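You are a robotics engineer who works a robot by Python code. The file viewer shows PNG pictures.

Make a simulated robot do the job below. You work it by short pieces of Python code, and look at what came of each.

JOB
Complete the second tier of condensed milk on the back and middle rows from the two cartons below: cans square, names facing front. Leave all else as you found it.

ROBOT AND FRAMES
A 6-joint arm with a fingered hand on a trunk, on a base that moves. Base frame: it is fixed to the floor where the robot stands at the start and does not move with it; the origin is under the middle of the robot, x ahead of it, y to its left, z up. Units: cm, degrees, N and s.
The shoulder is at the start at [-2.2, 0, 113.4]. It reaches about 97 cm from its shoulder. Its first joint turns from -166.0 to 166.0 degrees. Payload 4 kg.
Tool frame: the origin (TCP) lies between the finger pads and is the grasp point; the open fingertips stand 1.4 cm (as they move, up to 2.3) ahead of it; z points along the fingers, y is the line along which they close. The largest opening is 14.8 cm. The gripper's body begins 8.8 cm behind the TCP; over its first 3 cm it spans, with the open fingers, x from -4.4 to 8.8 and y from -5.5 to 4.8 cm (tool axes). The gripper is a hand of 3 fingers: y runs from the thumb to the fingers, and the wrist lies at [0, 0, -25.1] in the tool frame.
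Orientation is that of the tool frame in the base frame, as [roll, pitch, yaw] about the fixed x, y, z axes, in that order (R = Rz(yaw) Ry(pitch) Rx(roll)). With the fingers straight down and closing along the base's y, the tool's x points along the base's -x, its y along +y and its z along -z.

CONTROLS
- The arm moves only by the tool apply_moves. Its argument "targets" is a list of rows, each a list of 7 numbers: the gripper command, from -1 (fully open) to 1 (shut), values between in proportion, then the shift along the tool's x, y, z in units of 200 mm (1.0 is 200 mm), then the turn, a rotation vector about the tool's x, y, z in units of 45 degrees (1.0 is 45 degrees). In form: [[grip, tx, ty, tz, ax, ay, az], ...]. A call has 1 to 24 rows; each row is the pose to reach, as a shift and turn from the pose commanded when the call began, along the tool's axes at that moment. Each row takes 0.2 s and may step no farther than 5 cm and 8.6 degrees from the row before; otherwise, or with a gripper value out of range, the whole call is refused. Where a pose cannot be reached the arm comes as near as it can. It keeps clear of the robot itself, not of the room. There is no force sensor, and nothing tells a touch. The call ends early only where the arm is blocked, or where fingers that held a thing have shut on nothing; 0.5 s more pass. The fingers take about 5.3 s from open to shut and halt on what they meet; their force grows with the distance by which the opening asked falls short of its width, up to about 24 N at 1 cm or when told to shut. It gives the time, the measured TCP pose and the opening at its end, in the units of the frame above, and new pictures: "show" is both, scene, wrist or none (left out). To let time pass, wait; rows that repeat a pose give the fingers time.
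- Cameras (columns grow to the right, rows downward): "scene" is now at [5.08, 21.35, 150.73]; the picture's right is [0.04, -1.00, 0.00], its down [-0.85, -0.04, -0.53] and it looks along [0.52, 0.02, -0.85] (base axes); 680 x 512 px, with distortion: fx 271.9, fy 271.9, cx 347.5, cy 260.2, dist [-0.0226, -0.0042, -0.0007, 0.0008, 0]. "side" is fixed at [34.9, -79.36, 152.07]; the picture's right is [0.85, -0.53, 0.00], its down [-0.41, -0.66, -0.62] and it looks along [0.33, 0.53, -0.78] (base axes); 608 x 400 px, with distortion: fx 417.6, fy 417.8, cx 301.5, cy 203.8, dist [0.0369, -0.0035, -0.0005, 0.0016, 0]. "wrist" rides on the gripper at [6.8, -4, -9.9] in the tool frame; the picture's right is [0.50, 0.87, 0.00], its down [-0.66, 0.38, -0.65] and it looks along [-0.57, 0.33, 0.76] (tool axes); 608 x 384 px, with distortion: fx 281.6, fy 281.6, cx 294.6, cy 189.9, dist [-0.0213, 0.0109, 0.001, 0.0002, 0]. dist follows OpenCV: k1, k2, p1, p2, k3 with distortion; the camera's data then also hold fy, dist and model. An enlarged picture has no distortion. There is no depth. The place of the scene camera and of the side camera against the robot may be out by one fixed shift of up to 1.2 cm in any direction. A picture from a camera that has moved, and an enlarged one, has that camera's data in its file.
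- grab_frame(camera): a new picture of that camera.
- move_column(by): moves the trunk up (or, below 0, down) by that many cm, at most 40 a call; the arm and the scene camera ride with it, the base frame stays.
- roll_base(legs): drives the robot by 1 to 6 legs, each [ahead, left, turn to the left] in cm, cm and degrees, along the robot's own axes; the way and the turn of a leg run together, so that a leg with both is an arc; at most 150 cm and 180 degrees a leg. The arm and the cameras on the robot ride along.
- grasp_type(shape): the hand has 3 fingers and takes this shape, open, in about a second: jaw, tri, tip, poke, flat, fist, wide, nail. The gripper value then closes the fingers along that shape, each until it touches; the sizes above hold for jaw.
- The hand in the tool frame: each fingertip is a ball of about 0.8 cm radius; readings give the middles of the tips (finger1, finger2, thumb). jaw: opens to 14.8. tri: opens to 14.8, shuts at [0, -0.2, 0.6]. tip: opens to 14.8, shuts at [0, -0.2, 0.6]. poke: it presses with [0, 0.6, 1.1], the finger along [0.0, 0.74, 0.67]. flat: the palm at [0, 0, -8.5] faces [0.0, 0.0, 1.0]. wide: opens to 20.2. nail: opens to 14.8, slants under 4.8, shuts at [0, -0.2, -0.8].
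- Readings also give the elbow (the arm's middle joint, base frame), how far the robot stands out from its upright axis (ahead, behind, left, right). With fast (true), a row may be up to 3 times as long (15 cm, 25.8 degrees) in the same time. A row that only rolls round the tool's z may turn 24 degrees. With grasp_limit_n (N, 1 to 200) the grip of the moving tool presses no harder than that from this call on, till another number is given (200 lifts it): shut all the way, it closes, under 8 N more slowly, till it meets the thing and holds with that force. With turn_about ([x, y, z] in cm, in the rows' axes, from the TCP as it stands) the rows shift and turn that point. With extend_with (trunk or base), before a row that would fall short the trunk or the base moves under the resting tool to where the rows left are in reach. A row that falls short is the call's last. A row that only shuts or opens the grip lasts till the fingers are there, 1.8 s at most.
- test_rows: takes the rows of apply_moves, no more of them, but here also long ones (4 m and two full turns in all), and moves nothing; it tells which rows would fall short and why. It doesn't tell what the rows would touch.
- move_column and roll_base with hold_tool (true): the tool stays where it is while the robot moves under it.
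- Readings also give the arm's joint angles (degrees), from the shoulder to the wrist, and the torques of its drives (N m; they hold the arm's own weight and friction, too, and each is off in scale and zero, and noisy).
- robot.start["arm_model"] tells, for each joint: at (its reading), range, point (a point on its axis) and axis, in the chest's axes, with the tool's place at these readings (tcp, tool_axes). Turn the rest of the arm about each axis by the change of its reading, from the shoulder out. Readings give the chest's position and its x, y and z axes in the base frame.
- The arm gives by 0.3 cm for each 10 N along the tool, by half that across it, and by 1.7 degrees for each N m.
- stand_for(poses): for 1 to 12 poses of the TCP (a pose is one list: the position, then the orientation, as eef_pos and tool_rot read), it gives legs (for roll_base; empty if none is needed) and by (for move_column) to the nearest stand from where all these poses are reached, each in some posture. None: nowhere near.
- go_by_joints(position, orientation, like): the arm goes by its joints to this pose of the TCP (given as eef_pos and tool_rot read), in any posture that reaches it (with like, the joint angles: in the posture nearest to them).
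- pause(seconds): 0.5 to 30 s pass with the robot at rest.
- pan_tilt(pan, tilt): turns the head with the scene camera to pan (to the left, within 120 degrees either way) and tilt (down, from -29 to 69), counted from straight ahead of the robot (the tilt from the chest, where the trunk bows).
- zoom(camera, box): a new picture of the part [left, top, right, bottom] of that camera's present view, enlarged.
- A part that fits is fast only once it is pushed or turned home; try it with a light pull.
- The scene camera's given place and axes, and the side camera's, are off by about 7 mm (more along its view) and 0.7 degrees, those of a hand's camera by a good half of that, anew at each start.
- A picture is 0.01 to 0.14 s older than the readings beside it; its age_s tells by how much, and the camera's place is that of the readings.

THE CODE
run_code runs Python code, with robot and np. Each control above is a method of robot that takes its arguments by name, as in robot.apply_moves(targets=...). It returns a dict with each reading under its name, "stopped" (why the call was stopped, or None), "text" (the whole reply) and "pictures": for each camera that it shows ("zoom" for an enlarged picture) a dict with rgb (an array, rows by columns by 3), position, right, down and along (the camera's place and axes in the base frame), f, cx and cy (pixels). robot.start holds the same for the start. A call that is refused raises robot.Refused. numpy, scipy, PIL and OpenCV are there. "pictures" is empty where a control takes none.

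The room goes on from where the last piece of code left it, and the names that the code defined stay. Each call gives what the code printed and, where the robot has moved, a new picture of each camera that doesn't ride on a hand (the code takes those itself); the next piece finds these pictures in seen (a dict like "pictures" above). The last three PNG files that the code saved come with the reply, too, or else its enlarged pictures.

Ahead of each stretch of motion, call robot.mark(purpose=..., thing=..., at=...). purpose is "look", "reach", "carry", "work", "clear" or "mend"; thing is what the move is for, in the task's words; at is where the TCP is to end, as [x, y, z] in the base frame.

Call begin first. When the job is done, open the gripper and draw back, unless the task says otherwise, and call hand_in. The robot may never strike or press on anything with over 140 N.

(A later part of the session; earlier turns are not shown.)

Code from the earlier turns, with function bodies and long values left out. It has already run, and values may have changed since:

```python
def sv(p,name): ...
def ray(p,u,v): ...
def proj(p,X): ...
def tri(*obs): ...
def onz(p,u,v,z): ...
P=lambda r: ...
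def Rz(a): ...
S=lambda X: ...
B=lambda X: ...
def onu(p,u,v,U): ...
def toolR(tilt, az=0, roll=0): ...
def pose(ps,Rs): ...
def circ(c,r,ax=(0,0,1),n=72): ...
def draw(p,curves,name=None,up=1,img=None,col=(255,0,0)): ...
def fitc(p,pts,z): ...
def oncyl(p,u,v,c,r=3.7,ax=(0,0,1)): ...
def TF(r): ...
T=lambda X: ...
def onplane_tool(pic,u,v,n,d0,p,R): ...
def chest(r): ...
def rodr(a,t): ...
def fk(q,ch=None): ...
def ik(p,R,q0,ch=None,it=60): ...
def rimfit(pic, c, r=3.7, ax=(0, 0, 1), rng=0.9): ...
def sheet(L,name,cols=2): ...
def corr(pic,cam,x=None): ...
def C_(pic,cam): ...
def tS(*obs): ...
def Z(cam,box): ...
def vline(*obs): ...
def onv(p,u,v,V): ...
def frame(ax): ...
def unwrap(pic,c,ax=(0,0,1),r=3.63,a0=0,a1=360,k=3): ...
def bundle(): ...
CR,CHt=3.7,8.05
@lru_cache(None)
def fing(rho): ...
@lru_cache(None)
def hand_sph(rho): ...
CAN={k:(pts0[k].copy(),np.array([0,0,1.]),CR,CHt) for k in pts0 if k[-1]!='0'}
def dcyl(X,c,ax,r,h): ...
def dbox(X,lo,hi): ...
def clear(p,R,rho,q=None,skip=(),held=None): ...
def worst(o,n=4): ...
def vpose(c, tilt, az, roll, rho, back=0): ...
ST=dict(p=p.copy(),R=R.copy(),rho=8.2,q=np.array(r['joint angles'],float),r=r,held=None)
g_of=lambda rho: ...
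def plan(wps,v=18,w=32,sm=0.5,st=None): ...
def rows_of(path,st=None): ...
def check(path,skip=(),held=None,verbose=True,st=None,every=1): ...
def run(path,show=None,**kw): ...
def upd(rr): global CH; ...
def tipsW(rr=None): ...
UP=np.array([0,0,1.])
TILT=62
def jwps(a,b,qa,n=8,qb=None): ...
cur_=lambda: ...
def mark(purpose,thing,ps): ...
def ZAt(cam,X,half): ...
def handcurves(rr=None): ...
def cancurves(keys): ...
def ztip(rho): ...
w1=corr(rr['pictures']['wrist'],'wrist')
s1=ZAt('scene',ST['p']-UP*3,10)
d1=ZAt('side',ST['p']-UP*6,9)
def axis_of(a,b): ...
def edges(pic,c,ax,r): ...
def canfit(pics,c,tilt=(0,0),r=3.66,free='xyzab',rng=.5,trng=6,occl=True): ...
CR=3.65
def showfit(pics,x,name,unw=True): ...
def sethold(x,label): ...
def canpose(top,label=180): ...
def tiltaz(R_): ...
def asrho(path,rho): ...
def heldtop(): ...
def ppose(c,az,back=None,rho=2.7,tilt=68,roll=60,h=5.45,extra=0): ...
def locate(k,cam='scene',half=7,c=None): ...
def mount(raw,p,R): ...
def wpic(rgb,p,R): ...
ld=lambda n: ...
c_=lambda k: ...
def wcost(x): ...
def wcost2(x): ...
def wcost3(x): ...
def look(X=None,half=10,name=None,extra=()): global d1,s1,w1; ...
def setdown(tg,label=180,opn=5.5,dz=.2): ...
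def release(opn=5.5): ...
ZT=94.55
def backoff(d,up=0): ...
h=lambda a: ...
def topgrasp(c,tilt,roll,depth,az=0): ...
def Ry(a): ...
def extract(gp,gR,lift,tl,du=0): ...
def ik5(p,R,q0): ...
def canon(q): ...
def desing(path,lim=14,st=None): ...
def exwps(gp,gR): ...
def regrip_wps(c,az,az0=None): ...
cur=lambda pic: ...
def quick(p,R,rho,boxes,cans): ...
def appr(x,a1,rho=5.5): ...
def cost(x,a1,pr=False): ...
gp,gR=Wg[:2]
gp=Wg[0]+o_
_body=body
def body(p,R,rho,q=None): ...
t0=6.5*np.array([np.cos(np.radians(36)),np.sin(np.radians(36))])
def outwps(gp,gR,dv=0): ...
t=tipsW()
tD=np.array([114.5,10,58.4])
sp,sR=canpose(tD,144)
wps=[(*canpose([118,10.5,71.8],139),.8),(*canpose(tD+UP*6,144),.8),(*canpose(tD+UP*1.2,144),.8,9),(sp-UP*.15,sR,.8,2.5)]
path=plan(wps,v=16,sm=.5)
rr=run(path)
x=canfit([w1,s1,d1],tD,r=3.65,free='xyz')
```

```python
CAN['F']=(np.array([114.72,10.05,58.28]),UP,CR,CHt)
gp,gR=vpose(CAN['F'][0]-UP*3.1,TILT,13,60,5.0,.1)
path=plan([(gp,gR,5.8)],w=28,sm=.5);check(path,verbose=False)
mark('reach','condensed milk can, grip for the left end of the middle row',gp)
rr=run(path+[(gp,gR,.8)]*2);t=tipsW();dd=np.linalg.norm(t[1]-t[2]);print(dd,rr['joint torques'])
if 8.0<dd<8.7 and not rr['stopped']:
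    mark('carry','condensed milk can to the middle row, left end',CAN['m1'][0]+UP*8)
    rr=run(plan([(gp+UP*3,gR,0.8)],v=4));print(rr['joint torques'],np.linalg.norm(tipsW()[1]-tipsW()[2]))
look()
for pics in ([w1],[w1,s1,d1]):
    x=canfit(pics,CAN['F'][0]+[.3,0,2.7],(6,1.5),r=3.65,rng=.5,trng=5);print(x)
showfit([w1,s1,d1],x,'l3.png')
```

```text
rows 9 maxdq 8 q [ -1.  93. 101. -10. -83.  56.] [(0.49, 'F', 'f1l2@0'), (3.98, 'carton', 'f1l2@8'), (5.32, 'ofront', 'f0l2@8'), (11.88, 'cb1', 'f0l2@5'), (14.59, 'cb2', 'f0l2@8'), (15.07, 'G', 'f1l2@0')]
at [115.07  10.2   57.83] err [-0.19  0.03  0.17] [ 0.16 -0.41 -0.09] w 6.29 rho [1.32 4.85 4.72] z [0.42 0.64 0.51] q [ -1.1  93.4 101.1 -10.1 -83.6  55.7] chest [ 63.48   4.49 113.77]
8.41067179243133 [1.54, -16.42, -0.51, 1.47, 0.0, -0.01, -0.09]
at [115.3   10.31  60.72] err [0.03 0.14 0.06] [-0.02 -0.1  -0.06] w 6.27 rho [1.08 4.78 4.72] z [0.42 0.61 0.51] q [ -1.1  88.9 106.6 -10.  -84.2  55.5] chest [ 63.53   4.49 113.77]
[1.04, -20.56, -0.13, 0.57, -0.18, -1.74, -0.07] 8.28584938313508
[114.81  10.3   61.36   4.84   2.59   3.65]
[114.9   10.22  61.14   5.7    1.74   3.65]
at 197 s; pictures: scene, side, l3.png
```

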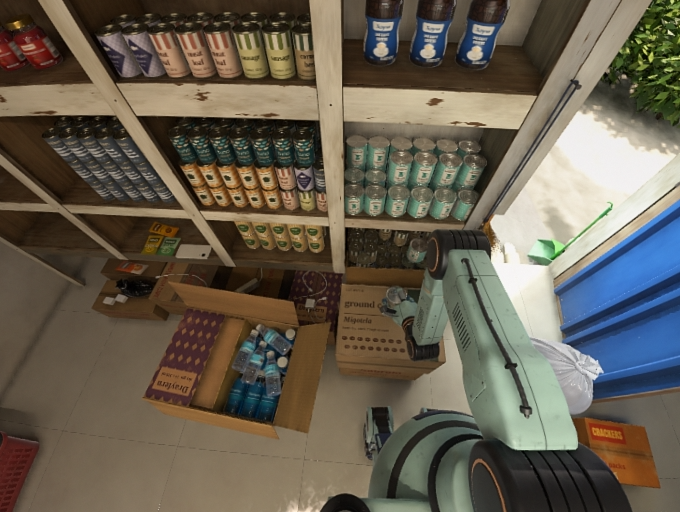

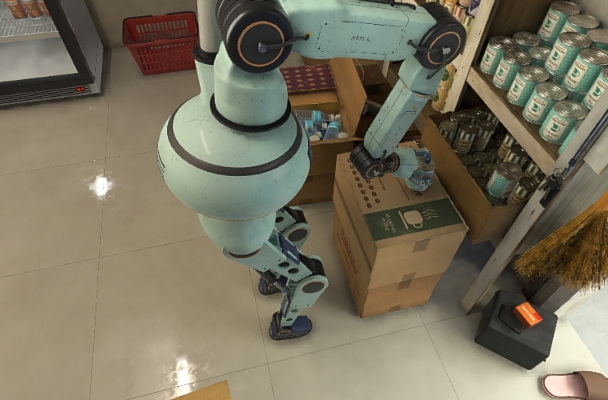

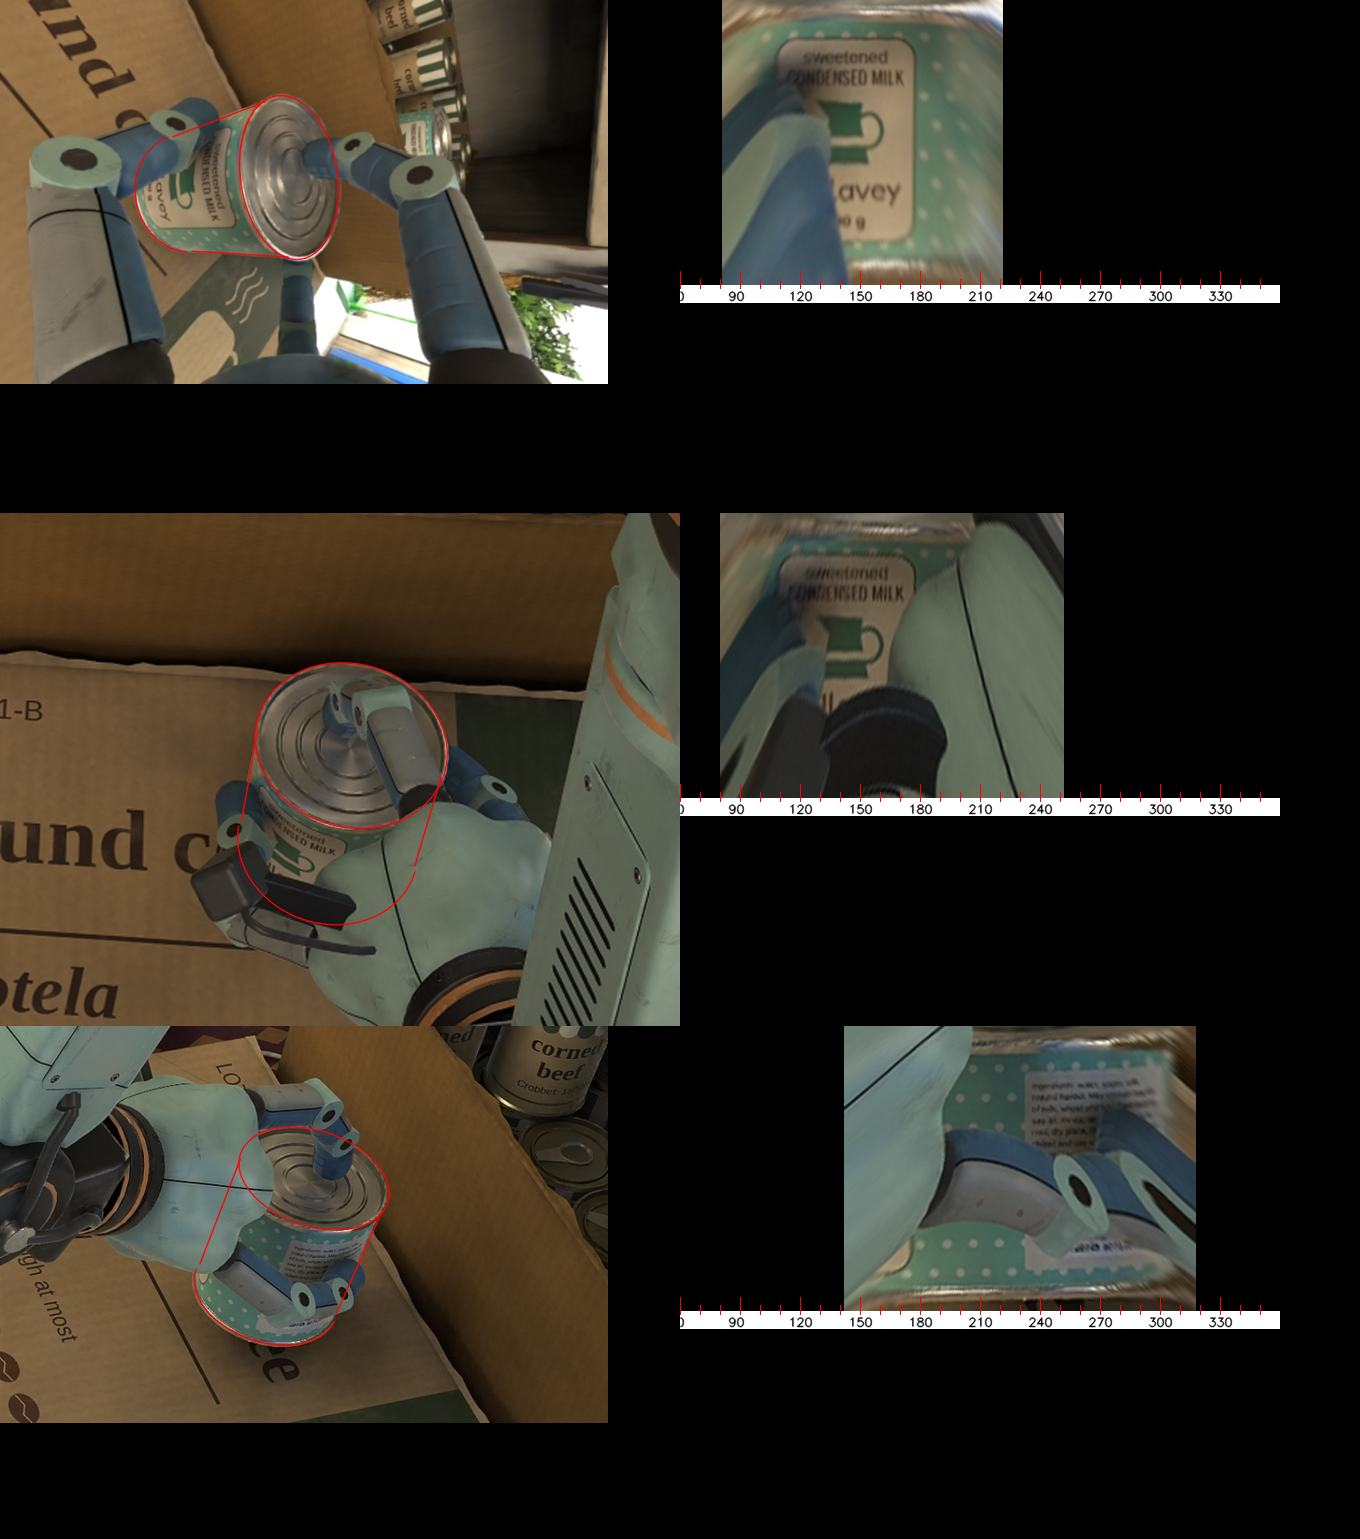

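```python
sethold(np.array([114.88,10.22,61.1,5.6,1.8,3.65]),143.3);del CAN['F']
tg=np.r_[CAN['m1'][0][:2],ZT]+[.05,-.1,0]
sp,sR=canpose(tg);print(tiltaz(sR))
wps=[(ST['p']+UP*7,ST['R'],.8),(*canpose([120,15,86],165),.8),(*canpose([130,20,ZT+2.6]),.8),(*canpose([140.5,24,ZT+1.4]),.8,12),(*canpose(tg+[-1.3,-.8,.8]),.8,8)]
path=plan(wps,v=18,w=34,sm=.6);e=check(asrho(path,-5.0),held=ST['held'],every=3)
q,er=ik(sp,sR,e['q']);print(q,er,worst(clear(sp,sR,5.45,q),6))
print(robot.test_rows(targets=rows_of(path[1::2]+[(sp-UP*.3,sR,.8)]))['text'])
```

```text
held (array([ 0.25, -0.  , -0.53]), array([ 0.81,  0.46, -0.38]), array([ 0.17, -0.79, -0.6 ]))
(np.float64(67.85930272773128), np.float64(50.01158796078116))
0 [115.3  10.2  61.3] -5.0 [ -1.  88. 108. -10. -84.  55.]  [(3.29, 'carton', 'held'), (5.99, 'ofront', 'held')]
3 [115.9  10.8  69.3] -5.0 [  0.  76. 119. -14. -84.  54.]  [(6.03, 'ofront', 'held'), (11.33, 'carton', 'held')]
6 [118.6  13.4  79.3] -5.0 [  3.  61. 126. -28. -78.  54.]  [(10.17, 'ofront', 'held'), (12.06, 'cb1', 'held')]
9 [122.9  16.4  88.4] -5.0 [  4.  47. 122. -44. -66.  63.]  [(8.85, 'board', 'held'), (10.54, 'f3', 'f1l2')]
12 [129.7  19.8  95.3] -5.0 [  3.  42. 108. -61. -55.  82.]  [(4.1, 'f2', 'held'), (6.15, 'f3', 'held')]
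15 [136.3  22.5  96.1] -5.0 [  0.  47.  92. -68. -50.  94.]  [(2.23, 'f1', 'held'), (2.23, 'f2', 'held')]
18 [142.1  24.7  95.4] -5.0 [ -2.  54.  76. -73. -46. 104.]  [(1.59, 'f1', 'held'), (1.59, 'f2', 'held')]
21 [146.3  26.4  95. ] -5.0 [ -3.  61.  62. -80. -43. 115.]  [(1.2, 'f1', 'held'), (1.2, 'm1', 'held')]
23 [147.3  26.8  94.9] -5.0 [ -3.  63.  58. -82. -42. 118.]  [(1.11, 'f1', 'held'), (1.11, 'm1', 'held')]
rows 24 maxdq 7 q [ -3.  63.  58. -82. -42. 118.] [(1.11, 'f1', 'held@23'), (1.11, 'm1', 'held@23'), (1.11, 'm2', 'held@23'), (1.23, 'lwall', 'held@23'), (1.31, 'f2', 'held@20'), (1.32, 't2', 'f1l2@23')]
[ -4.02  66.25   0.    52.05 -84.52 -41.43 121.62] 0.0012500277425520668 [(0.23, 't1', 'f1l2'), (0.28, 't2', 'f1l2'), (0.36, 'lwall', 'f2l2'), (1.92, 'u3', 'palm'), (2.01, 'lpost', 'cam'), (2.77, 'face', 'fore')]
every row is in reach
fingertips at the last pose, as now bent (base frame): [[150.8, -16.5, 94.7], [152.0, -20.5, 91.4], [147.5, -13.6, 91.6]]
at 197 s; pictures: scene, side
```

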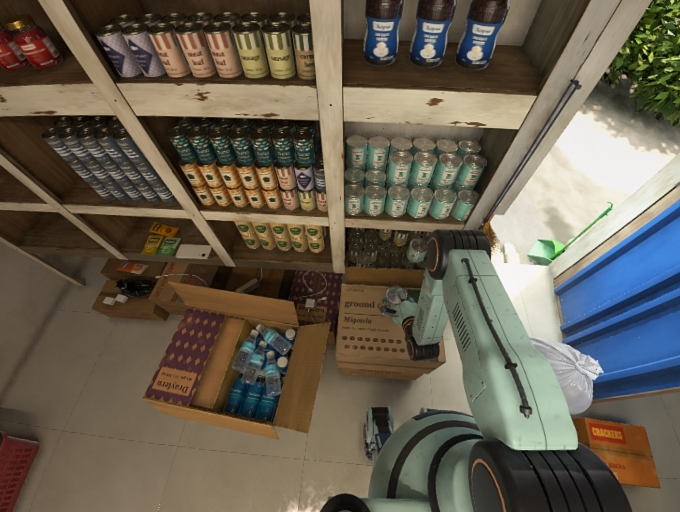

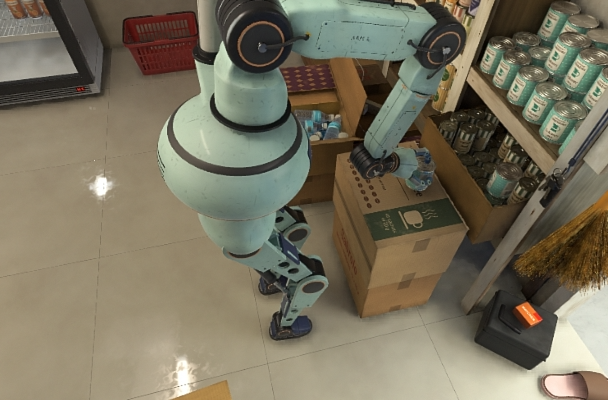

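```python
mark('carry','condensed milk can to the middle row, left end',sp)
rr=run(path);print(rr['joint torques'])
look(half=10,name='k1.png',extra=cancurves(['t1','t2','m1','f1'])+[circ(heldtop()-UP*.28,3.65)])
print(canfit([w1],heldtop(),r=3.65),heldtop())
print(canfit([s1],heldtop()-UP*.28,r=3.67,free='xyab'))
```

```text
at [147.21  26.85  95.03] err [-0.05  0.1   0.08] [-0.09  0.16 -0.22] w 6.17 rho [1.05 4.78 4.72] z [0.52 0.61 0.51] q [ -3.5  62.6  58.7 -81.7 -42.  117.5] chest [ 63.56   4.51 113.85]
[0.66, -30.24, -0.4, -8.07, 1.14, -0.91, -0.05]
[146.8   26.52  95.66   1.44   0.18   3.65] [146.89  26.52  95.35]
[146.95  26.88  95.07   1.38  -0.23   3.67]
at 202 s; pictures: scene, side, k1.png
```

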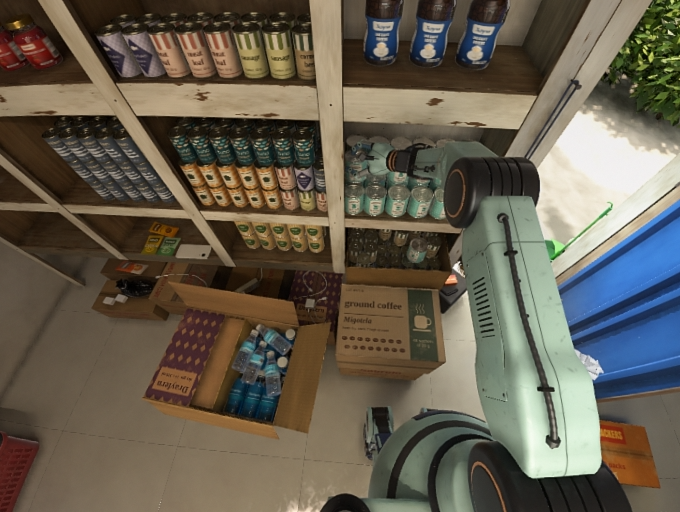

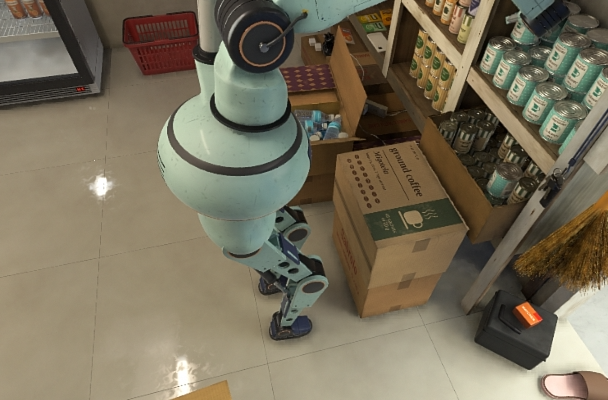

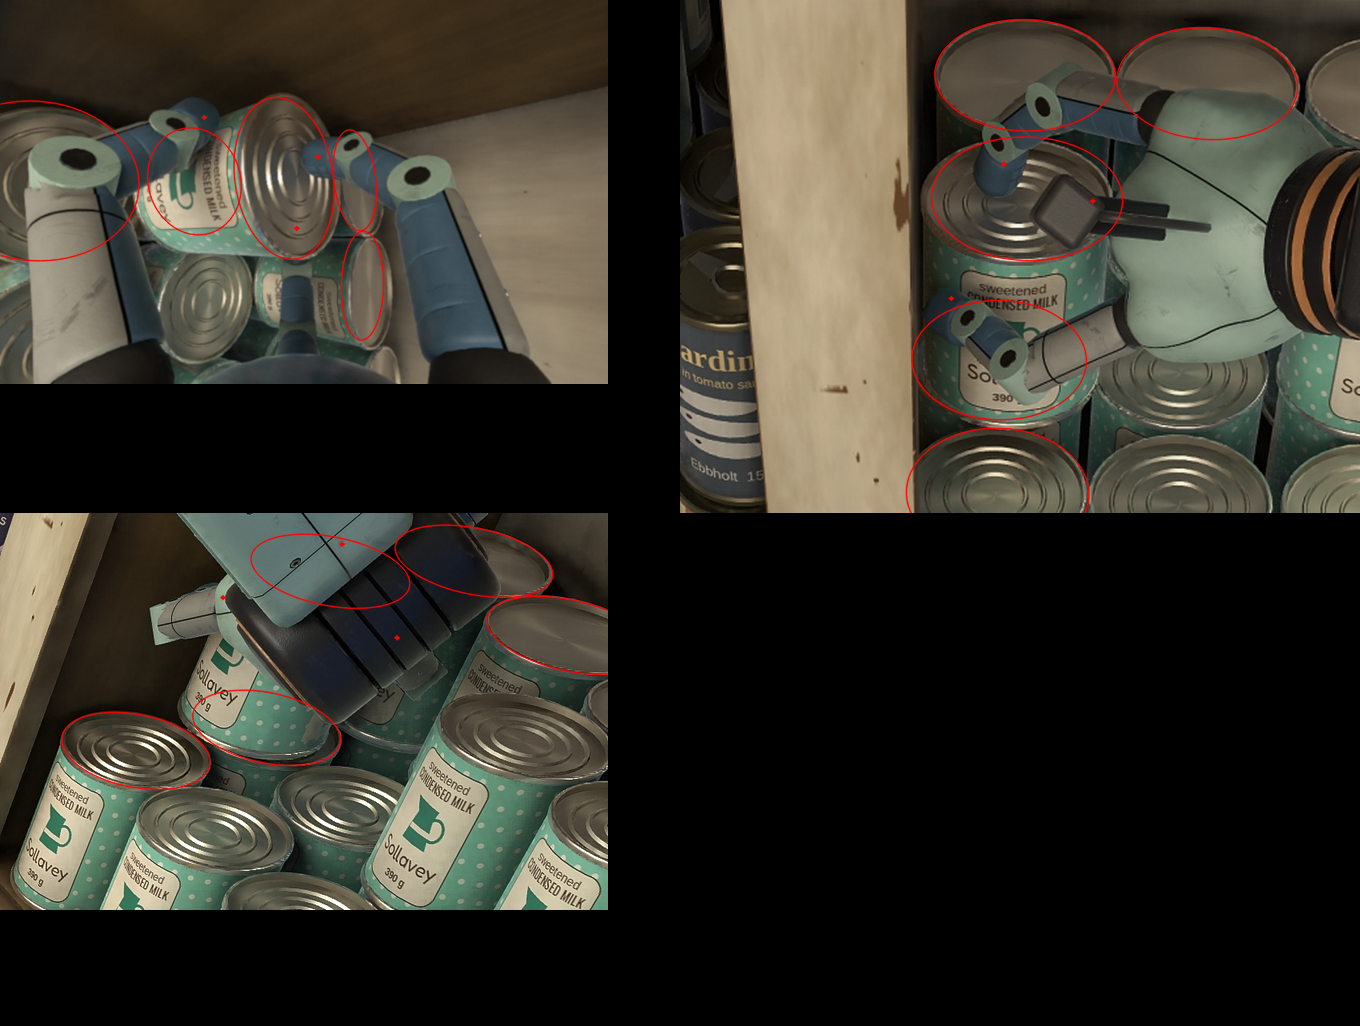

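```python
tg=np.r_[CAN['m1'][0][:2],ZT]+[.03,-.33,0]
setdown(tg,dz=.12)
mark('clear','condensed milk can on the middle row',ST['p']);release(5.45)
look(half=9,name='k1.png',extra=cancurves(['t1','t2','f1'])+[circ(CAN['m1'][0]+UP*8.07,3.68)])
x=canfit([s1],CAN['m1'][0]+UP*8.07,r=3.67,free='xy');print(x,CAN['m1'][0])
```

```text
at [148.5   27.43  94.06] err [-0.03  0.11  0.03] [-0.14 -0.03 -0.26] w 6.14 rho [1.05 4.88 4.72] z [0.52 0.53 0.51] q [ -3.9  65.9  52.9 -84.1 -41.3 121. ] chest [ 63.54   4.49 113.85]
torques [0.53, -28.71, -0.48, -8.4, 0.87, -0.65, -0.06]
at [148.39  27.33  93.95] err [-0.14  0.   -0.08] [-0.16  0.02 -0.28] w 9.36 rho [5.4  5.37 5.42] z [0.66 0.65 0.61] q [ -3.9  65.8  53.1 -83.9 -41.3 120.8] chest [ 63.52   4.5  113.85]
torques [0.83, -26.69, -0.55, -6.71, 0.57, -0.35, -0.02]
[148.16  27.43  94.26   0.     0.     3.67] [148.14  27.42  86.19]
at 205 s; pictures: scene, side, k1.png
```

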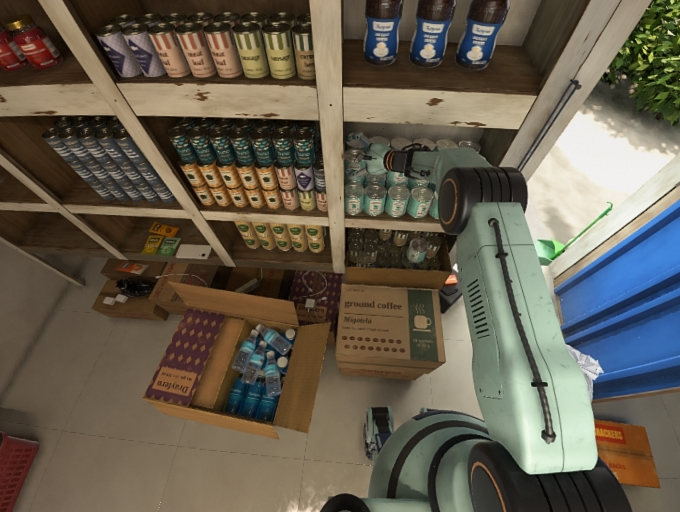

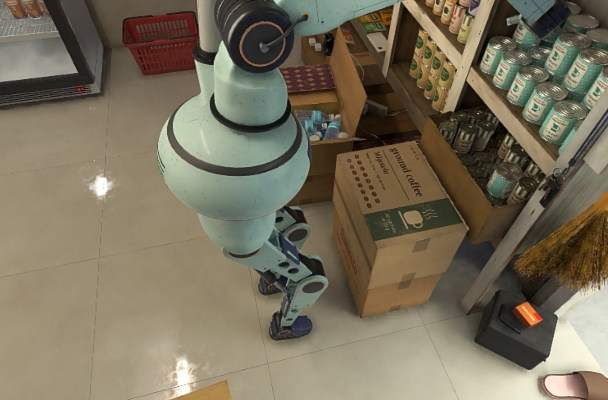

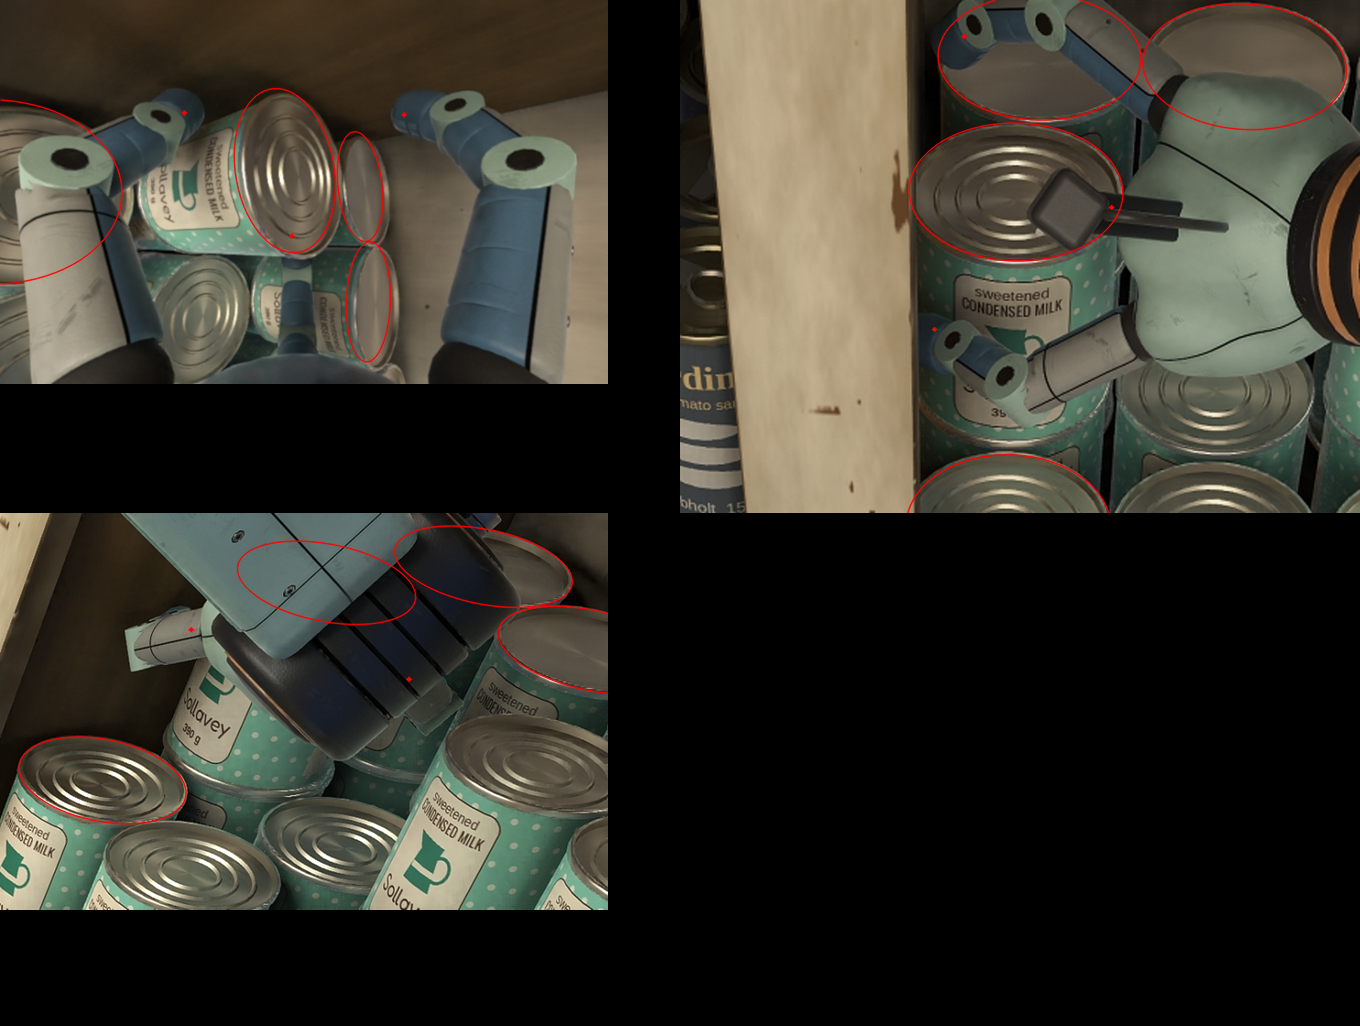

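```python
CAN['u1']=(np.array([148.16,27.43,94.27]),UP,CR,CHt)
print(locate('G','side')[0],locate('G')[0],CAN['G'][0])
cG=CAN['G'][0]+[0,-.05,0]
gp,gR=vpose(cG-UP*2.85,62,-17,60,5.0,.1)
w_out=[(backoff(2.5,1.2)+[0,-.1,0],ST['R'],5.45,5),(ST['p']+[-5,-3.6,3.0],ST['R'],5.45,8),(np.array([137,20,97.]),toolR(66,40,60),5.5,14),(np.array([126,13,92.]),toolR(62,15,60),5.6,18)]
Wb=(gp+[-7,1.6,4.6],toolR(60,-14,60),5.6);Wa=(gp+[-3.2,.9,1.9],gR,5.6)
w_in=[(np.array([121.5,5.5,76.]),toolR(60,-10,60),5.6),(Wb[0]+[-4.5,1.2,2.4],Wb[1],5.6,14),Wb+(9,),Wa+(6,),(gp,gR,5.6,4)]
path=plan(w_out+w_in,v=20,w=34,sm=.5);e=check(path,every=2);
```

```text
[136.48   0.19  62.1 ] [136.47   0.32  62.1 ] [136.55   0.33  62.1 ]
0 [148.4  27.2  94.1] 5.45 [ -4.  66.  53. -84. -42. 121.]  [(-0.04, 'u1', 'f2l2'), (0.2, 't2', 'f1l2')]
2 [147.6  26.1  94.7] 5.45 [ -3.  64.  57. -83. -43. 118.]  [(0.28, 'u1', 'f2l2'), (0.6, 't2', 'f1l2')]
4 [145.9  24.8  95.8] 5.45 [ -2.  59.  64. -80. -44. 114.]  [(0.23, 'u3', 'f1l1'), (1.63, 'u1', 'f1l2')]
6 [143.   23.4  96.8] 5.46 [ -1.  53.  76. -75. -45. 107.]  [(0.86, 'u3', 'f1l1'), (2.99, 'face', 'wrist')]
8 [138.5  20.8  96.9] 5.49 [ -1.  46.  92. -61. -44.  93.]  [(3.12, 'u3', 'f1l2'), (5.01, 'lpost', 'f2l2')]
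10 [133.3  17.6  95.3] 5.53 [ -1.  40. 109. -40. -45.  77.]  [(5.73, 'f3', 'f1l2'), (7.15, 'f2', 'f1l2')]
12 [127.9  14.2  92.6] 5.58 [ -3.  38. 122. -18. -51.  64.]  [(8.18, 'f3', 'f1l2'), (8.7, 'f4', 'f1l2')]
14 [124.7  10.9  87.4] 5.6 [ -5.  44. 127.  -3. -60.  60.]  [(9.77, 'f3', 'f0l2'), (11.18, 'f4', 'f0l2')]
16 [122.8   7.7  80.7] 5.6 [ -6.  55. 124.   9. -67.  60.]  [(10.0, 'f4', 'f0l2'), (10.28, 'board', 'f0l2')]
18 [122.5   5.1  74.7] 5.6 [ -6.  64. 118.  16. -69.  62.]  [(8.24, 'board', 'f0l2'), (9.6, 'ofront', 'f2l2')]
20 [124.8   3.5  70.3] 5.6 [ -5.  71. 108.  18. -66.  62.]  [(4.98, 'ofront', 'f2l2'), (5.9, 'board', 'f0l2')]
22 [127.5   2.4  67.7] 5.6 [ -4.  75. 100.  18. -62.  60.]  [(2.39, 'ofront', 'f1l2'), (3.19, 'board', 'f0l2')]
24 [130.2   1.7  66.2] 5.6 [ -3.  78.  93.  18. -58.  59.]  [(1.2, 'board', 'f0l2'), (1.31, 'ofront', 'f1l2')]
26 [132.2   1.3  64.8] 5.6 [ -3.  81.  87.  20. -56.  57.]  [(0.64, 'board', 'f0l2'), (1.05, 'ofront', 'f1l1')]
28 [133.9   1.   63.6] 5.6 [ -3.  84.  80.  22. -54.  56.]  [(0.74, 'board', 'f0l1'), (1.01, 'ofront', 'f1l1')]
30 [135.3   0.6  62.8] 5.6 [ -2.  86.  76.  23. -52.  55.]  [(0.75, 'G', 'f2l2'), (0.96, 'board', 'f0l1')]
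32 [136.6   0.3  62. ] 5.6 [ -2.  88.  71.  23. -49.  54.]  [(0.4, 'G', 'f2l2'), (1.17, 'cb5', 'f1l2')]
34 [137.1   0.1  61.7] 5.6 [ -2.  89.  69.  23. -48.  53.]  [(0.36, 'G', 'f2l2'), (0.63, 'cb5', 'f1l2')]
rows 35 maxdq 11 q [ -2.  89.  69.  23. -48.  53.] [(-0.04, 'u1', 'f2l2@0'), (0.2, 't2', 'f1l2@0'), (0.23, 'u3', 'f1l1@4'), (0.36, 'G', 'f2l2@33'), (0.55, 'board', 'f0l2@25'), (0.56, 't1', 'f1l2@0')]
at 205 s; pictures: 382_zoom.png, 384_zoom.png
```

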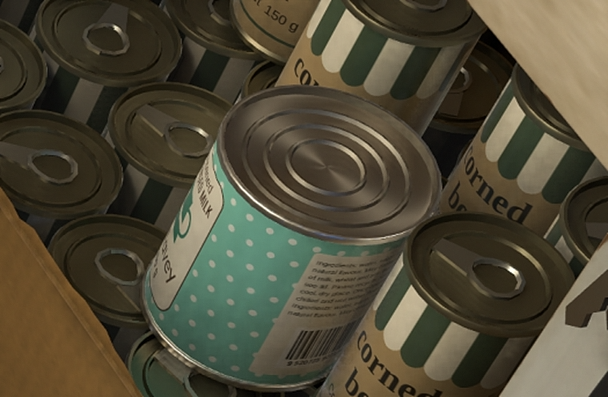

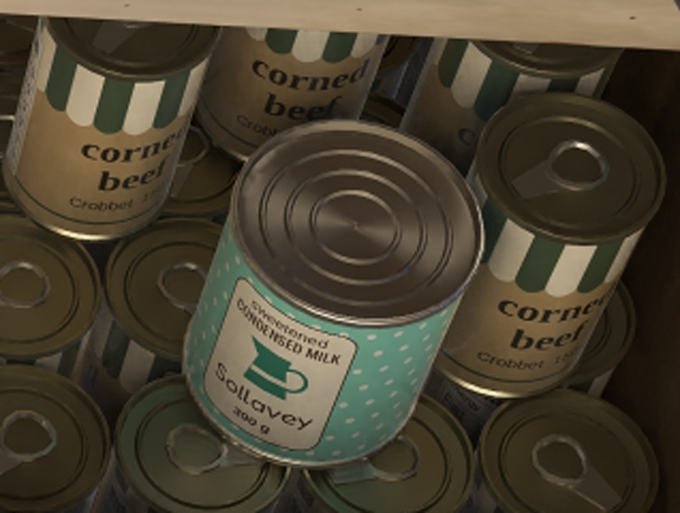

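```python
w_out=[(backoff(2.2,1.6)+[0,-.1,0],Rz(-2)@ST['R'],5.45,5),(ST['p']+[-5,-3.0,3.0],Rz(-9)@ST['R'],5.45,8),(np.array([137,20.5,97.]),toolR(66,34,60),5.5,14),(np.array([126,13,92.]),toolR(62,12,60),5.5,18)]
cG=np.array([136.5,.2,62.1]);gp,gR=vpose(cG-UP*2.85,62,-17,60,5.0,.1)
Wb=(gp+[-7,1.6,4.5],toolR(60,-14,60),5.5);Wa=(gp+[-3.2,.9,1.8],gR,5.5)
w_in=[(np.array([121.5,5.5,76.]),toolR(60,-10,60),5.5),(Wb[0]+[-4.5,1.2,2.4],Wb[1],5.5,14),Wb+(9,),Wa+(6,),(gp,gR,5.5,4)]
path=plan(w_out+w_in,v=20,w=34,sm=.5);e=check(path,verbose=False)
for pp,RR,g in path[:8]:o=clear(pp+[0,.3,-.25],RR,g);print(o['u1'],o['u3'],o['t2'])
```

```text
rows 35 maxdq 9 q [ -2.  89.  69.  23. -48.  53.] [(-0.04, 'u1', 'f2l2@0'), (0.18, 'G', 'f2l2@34'), (0.21, 't2', 'f1l2@0'), (0.56, 't1', 'f1l2@0'), (0.63, 'cb5', 'f1l2@34'), (0.64, 'u3', 'f1l1@4')]
(0.14, 'f2l2') (1.81, 'palm') (0.36, 'f1l2')
(0.17, 'f2l2') (1.8, 'f1l0') (0.46, 'f1l2')
(0.32, 'f2l2') (1.44, 'f1l0') (0.73, 'f1l2')
(0.78, 'f2l2') (1.12, 'f1l0') (1.39, 'f1l2')
(1.24, 'f1l2') (0.89, 'f1l1') (2.56, 'f1l2')
(1.89, 'f1l2') (1.22, 'f1l1') (3.94, 'f1l2')
(3.28, 'f1l2') (2.09, 'f1l1') (5.69, 'f1l2')
(5.43, 'f1l2') (2.66, 'f1l2') (7.95, 'f1l2')
at 205 s; pictures: none, as the robot has not moved
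```

```python
CAN['G']=(np.array([136.5,.26,62.1]),UP,CR,CHt)
mark('clear','condensed milk can on the middle row',path[10][0]);run(path[:11])
mark('reach','last condensed milk can in the open carton',gp);rr=run(path[11:]);print(rr['joint torques'])
look([135,0,62],half=11)
x=canfit([w1],cG,r=3.65,free='xyz');print(x)
if np.linalg.norm(x[:2]-cG[:2])<.45 and not rr['stopped']:
    rr=run([(gp,gR,.8)]*2);t=tipsW();print(np.linalg.norm(t[1]-t[2]),rr['joint torques'])
look([135,0,62],half=11,name='p2.png',extra=cancurves(['G','cb4','cb5']))
t0=6.5*np.array([np.cos(np.radians(-17)),np.sin(np.radians(-17))])
sethold(np.array([136.75,.15,62.0,*t0,3.65]),149);CG=CAN.pop('G')
wps=[(gp+[-.4,.15,2.0],gR,.8,3.5),(gp+[-3,1,4.2],gR,.8,5),(gp+[-6,2,7],gR,.8,6),(gp+[-6.5,2.5,10],gR,.8,6),(gp+[-8,3,12],gR,.8,8)]
path=plan(wps,sm=.4);check(asrho(path,-5.0),held=ST['held'],every=2);
```

```text
at [133.25  18.06  95.33] err [-0.04  0.09  0.02] [-0.1  -0.31  0.04] w 9.36 rho [5.4  5.37 5.42] z [0.66 0.65 0.61] q [ -3.7  39.4 110.7 -29.8 -44.1  71.8] chest [ 63.54   4.49 113.85]
at [136.92   0.11  61.7 ] err [-0.11  0.08 -0.03] [0.03 0.11 0.07] w 9.36 rho [5.4  5.37 5.42] z [0.66 0.65 0.61] q [ -1.7  88.5  69.7  22.9 -48.2  53.4] chest [ 63.52   4.49 113.85]
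[0.62, -23.38, -0.36, -3.4, -0.02, -0.91, -0.02]
[136.77   0.48  62.36   0.     0.     3.65]
at [136.99   0.16  61.94] err [-0.05  0.13  0.21] [ 0.15 -0.41 -0.06] w 6.04 rho [0.87 4.72 4.66] z [0.46 0.45 0.6 ] q [ -1.8  88.6  69.7  22.8 -48.6  53.6] chest [ 63.6    4.48 113.76]
8.22614125820849 [1.37, -20.26, -0.61, -2.15, 0.02, -0.12, -0.14]
held (array([ 0.09,  0.03, -0.4 ]), array([ 0.81,  0.47, -0.37]), array([-0.19, -0.39, -0.9 ]))
0 [137.    0.   61.9] -5.0 [ -2.  88.  70.  23. -48.  53.]  [(0.26, 'cb5', 'held'), (1.6, 'board', 'cam')]
2 [136.8   0.1  63. ] -5.0 [ -2.  86.  73.  23. -49.  54.]  [(0.68, 'cb5', 'held'), (1.19, 'board', 'cam')]
4 [136.    0.4  64.2] -5.0 [ -2.  84.  77.  23. -51.  54.]  [(1.23, 'cb5', 'held'), (1.7, 'board', 'cam')]
6 [134.6   0.8  65.4] -5.0 [ -3.  81.  82.  23. -53.  56.]  [(1.41, 'board', 'f0l1'), (2.28, 'cb5', 'held')]
8 [133.1   1.3  66.8] -5.0 [ -3.  79.  87.  23. -56.  57.]  [(1.72, 'board', 'f0l1'), (3.14, 'ofront', 'f1l1')]
10 [131.6   1.9  68.3] -5.0 [ -4.  76.  93.  23. -58.  58.]  [(1.62, 'ofront', 'held'), (2.14, 'board', 'f0l2')]
12 [130.8   2.3  70.3] -5.0 [ -5.  73.  97.  23. -59.  58.]  [(1.42, 'ofront', 'held'), (2.24, 'board', 'f0l2')]
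14 [129.9   2.7  72.6] -5.0 [ -6.  69. 102.  24. -60.  58.]  [(1.52, 'board', 'held'), (3.35, 'ofront', 'held')]
16 [129.    3.   73.7] -5.0 [ -6.  67. 105.  24. -61.  59.]  [(2.32, 'board', 'held'), (4.39, 'ofront', 'held')]
rows 17 maxdq 3 q [ -6.  67. 105.  24. -61.  59.] [(0.26, 'cb5', 'held@0'), (1.1, 'ofront', 'held@11'), (1.19, 'board', 'cam@2'), (3.01, 'cb7', 'held@0'), (3.09, 'cb4', 'f2l2@0'), (5.07, 'oright', 'f1l2@0')]
at 217 s; pictures: scene, side, p2.png
```

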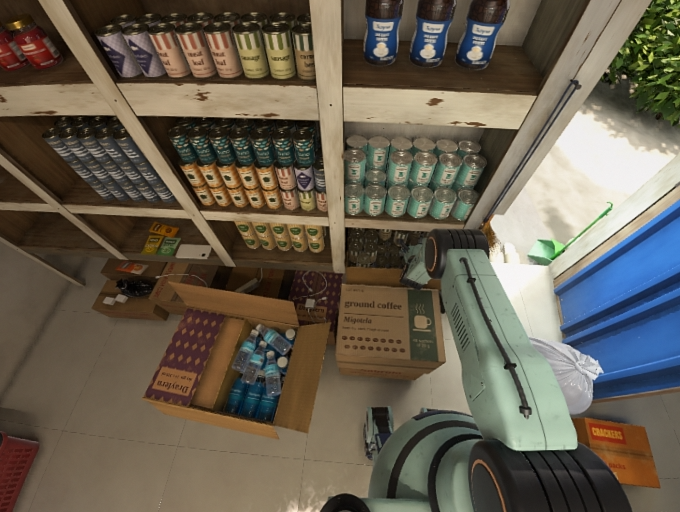

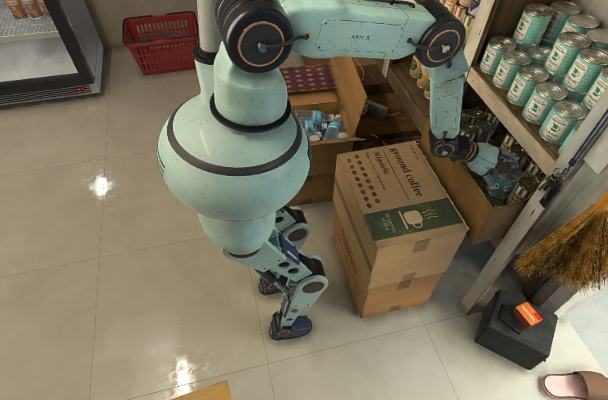

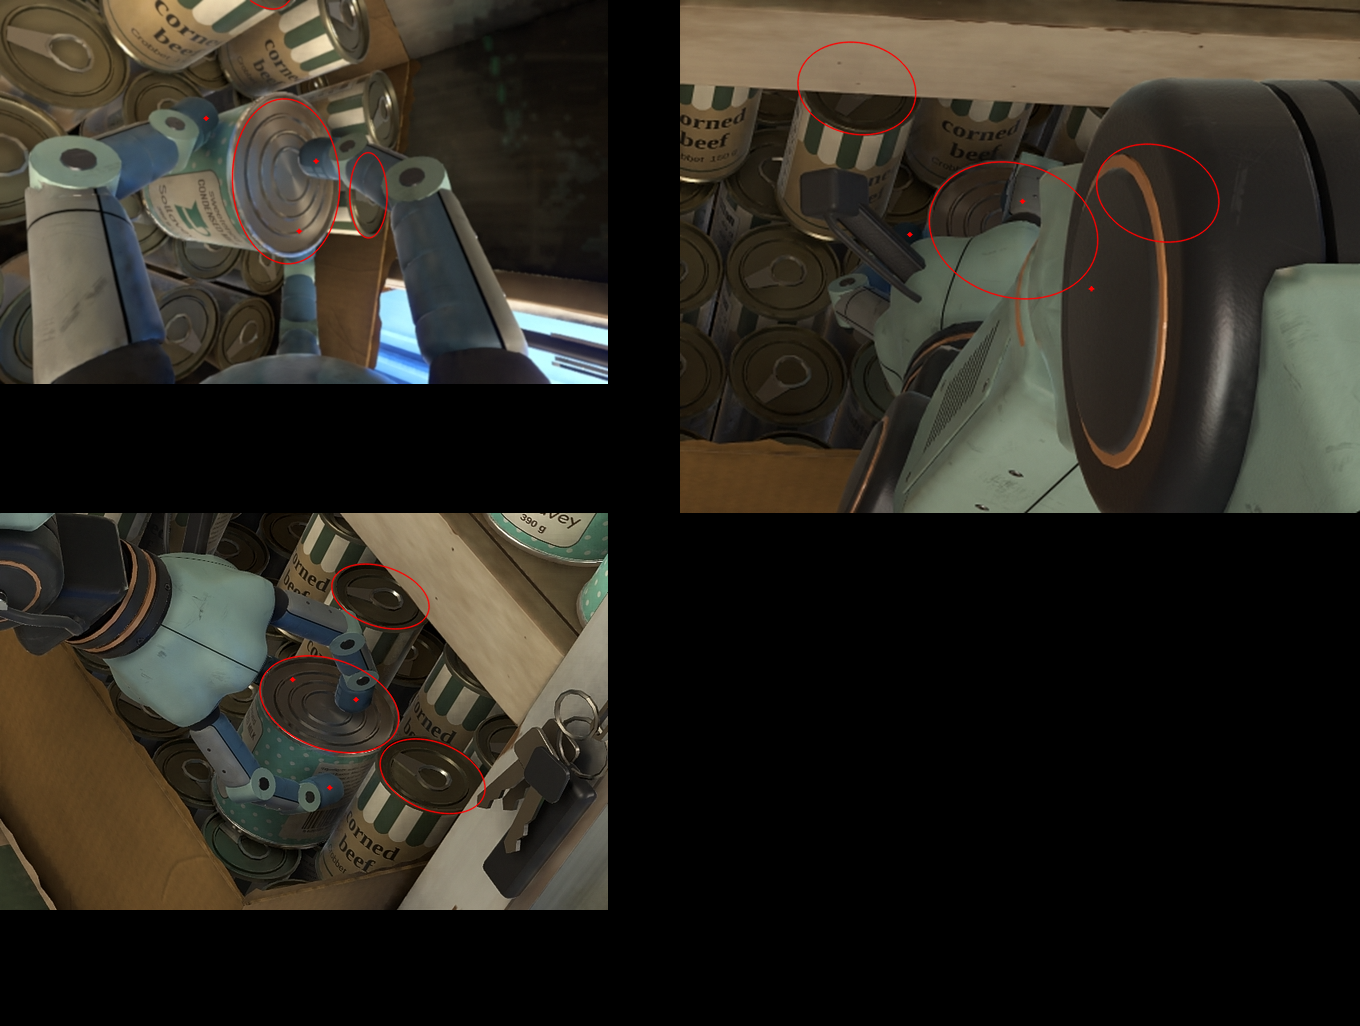

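```python
mark('carry','last condensed milk can to the gap in the middle row',[143,19.8,94.2])
rr=run(path);t=tipsW();print(np.linalg.norm(t[1]-t[2]),rr['joint torques'])
look()
for pics in ([w1],[w1,d1]):
    x=canfit(pics,heldtop(),t0,r=3.65,rng=.6,trng=6);print(x,heldtop())
showfit([w1,d1],x,'l3.png')
```

```text
at [128.85   3.14  73.73] err [-0.19  0.1   0.  ] [0.09 0.03 0.07] w 6.04 rho [0.7  4.69 4.8 ] z [0.47 0.44 0.63] q [ -6.1  67.  104.8  24.  -61.2  58.8] chest [ 63.65   4.48 113.76]
8.247435965195484 [0.82, -23.81, -0.35, -2.85, 0.02, -1.76, -0.06]
[128.88   3.45  74.12   5.22  -0.87   3.65] [128.75   3.15  74.  ]
[128.85   3.37  73.7    5.08  -1.51   3.65] [128.75   3.15  74.  ]
at 221 s; pictures: scene, side, l3.png
```

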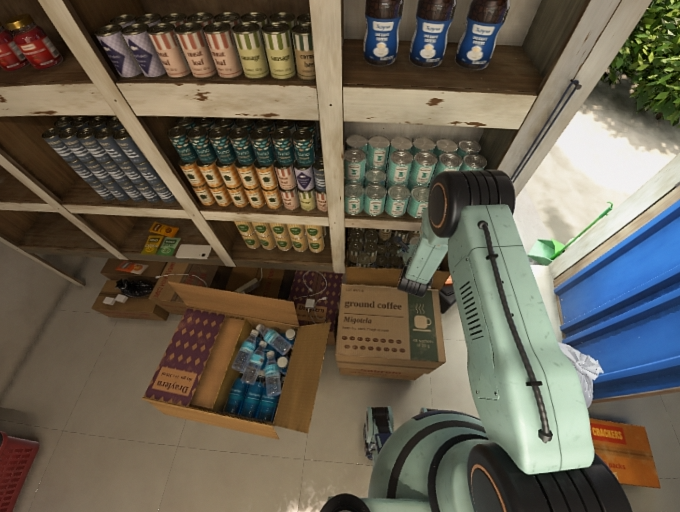

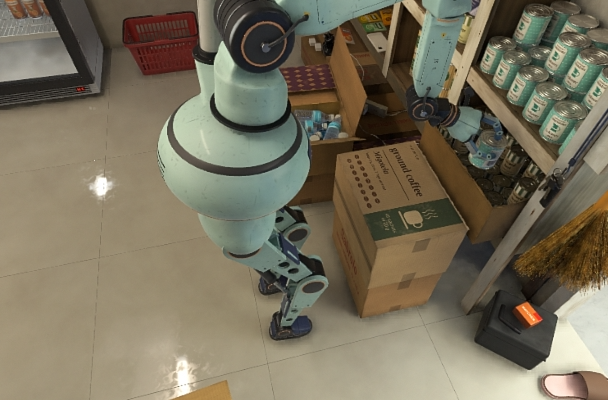

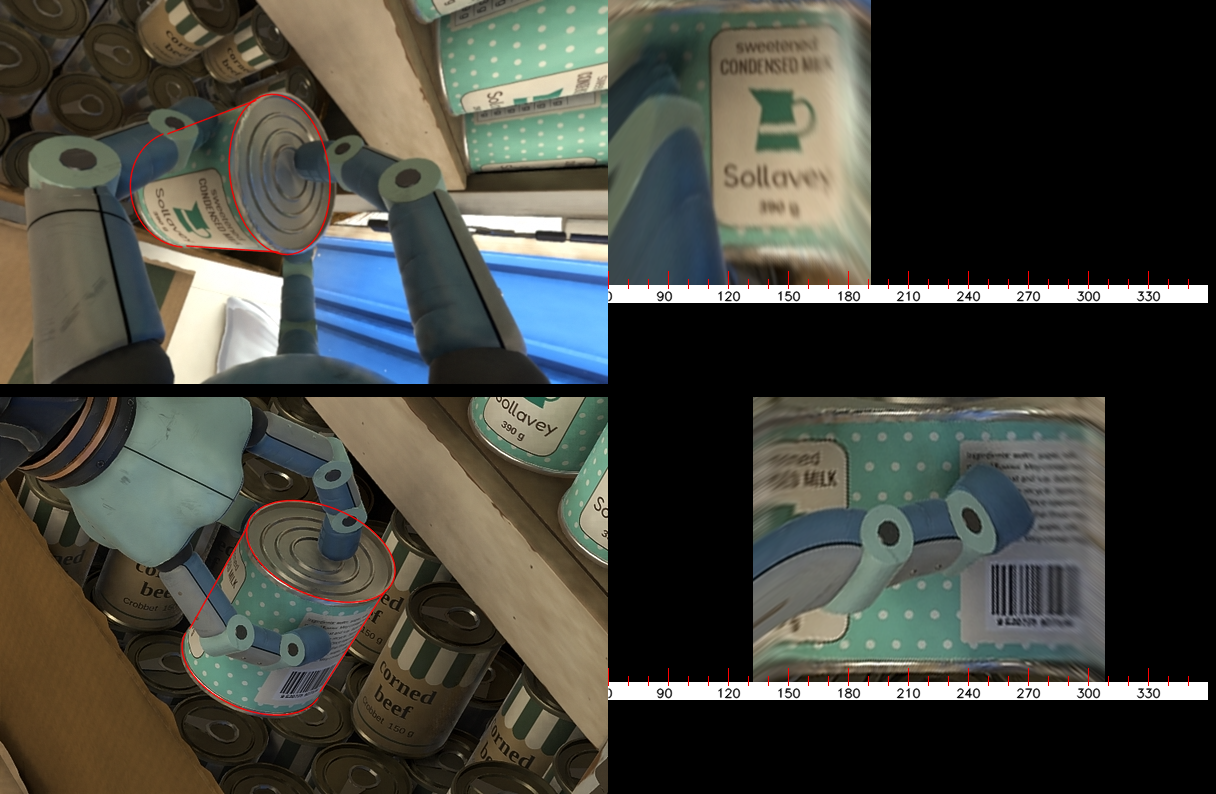

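```python
sethold(np.array([128.85,3.37,73.85,5.3,-1.5,3.65]),146.5)
for U in (142,142.5,143):
    sp,sR=canpose([U,19.83,94.27]);print(U,tiltaz(sR),worst(clear(sp,sR,5.5)))
tg=np.array([142.4,19.83-.25,ZT]);sp,sR=canpose(tg)
wps=[(*canpose([127.5,9,86],162),.8),(*canpose([130,16.5,ZT+2.6],178),.8),(*canpose([137,19,ZT+1.5]),.8,12),(*canpose(tg+[-1.2,-.1,.8]),.8,8)]
path=plan(wps,v=18,w=34,sm=.6);e=check(asrho(path,-5.0),held=ST['held'],every=3)
```

```text
held (array([ 0.11, -0.24, -0.3 ]), array([ 0.8 ,  0.46, -0.38]), array([-0.18, -0.43, -0.89]))
142 (np.float64(67.504631259899), np.float64(16.485441857982543)) [(0.93, 'u3', 'f1l2'), (3.9, 'u1', 'f2l2'), (4.16, 'lpost', 'cam'), (4.31, 'f3', 'f1l2')]
142.5 (np.float64(67.504631259899), np.float64(16.485441857982543)) [(0.5, 'u3', 'f1l2'), (3.45, 'u1', 'f2l2'), (3.97, 'lpost', 'cam'), (4.31, 'f3', 'f1l2')]
143 (np.float64(67.504631259899), np.float64(16.485441857982543)) [(0.09, 'u3', 'f1l2'), (3.0, 'u1', 'f2l2'), (3.82, 'lpost', 'cam'), (4.31, 'f3', 'f1l2')]
0 [129.    3.3  74.3] -5.0 [ -6.  66. 106.  23. -62.  59.]  [(2.28, 'board', 'held'), (4.76, 'ofront', 'held')]
3 [128.2   6.6  81.4] -5.0 [ -6.  57. 116.  14. -65.  59.]  [(3.19, 'board', 'held'), (5.15, 'f4', 'held')]
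6 [128.8  11.7  90.3] -5.0 [ -7.  44. 122.   3. -61.  59.]  [(4.5, 'f3', 'held'), (4.79, 'board', 'held')]
9 [131.8  16.6  96.4] -5.0 [ -8.  37. 118.  -7. -49.  61.]  [(3.11, 'f2', 'held'), (3.45, 'f3', 'held')]
12 [137.6  18.7  95.9] -5.0 [ -8.  42. 105. -10. -42.  64.]  [(1.75, 'f3', 'held'), (1.76, 'f2', 'held')]
15 [141.3  19.3  95.3] -5.0 [ -8.  46.  96. -11. -37.  65.]  [(1.15, 'f2', 'held'), (1.15, 'f3', 'held')]
16 [141.6  19.3  95.3] -5.0 [ -8.  47.  96. -11. -37.  65.]  [(1.11, 'f2', 'held'), (1.11, 'f3', 'held')]
rows 17 maxdq 5 q [ -8.  47.  96. -11. -37.  65.] [(1.11, 'f2', 'held@16'), (1.11, 'f3', 'held@16'), (1.11, 'm2', 'held@16'), (1.21, 'f1', 'held@16'), (1.7, 'u3', 'f1l2@16'), (2.28, 'board', 'held@0')]
at 221 s; pictures: none, as the robot has not moved
```

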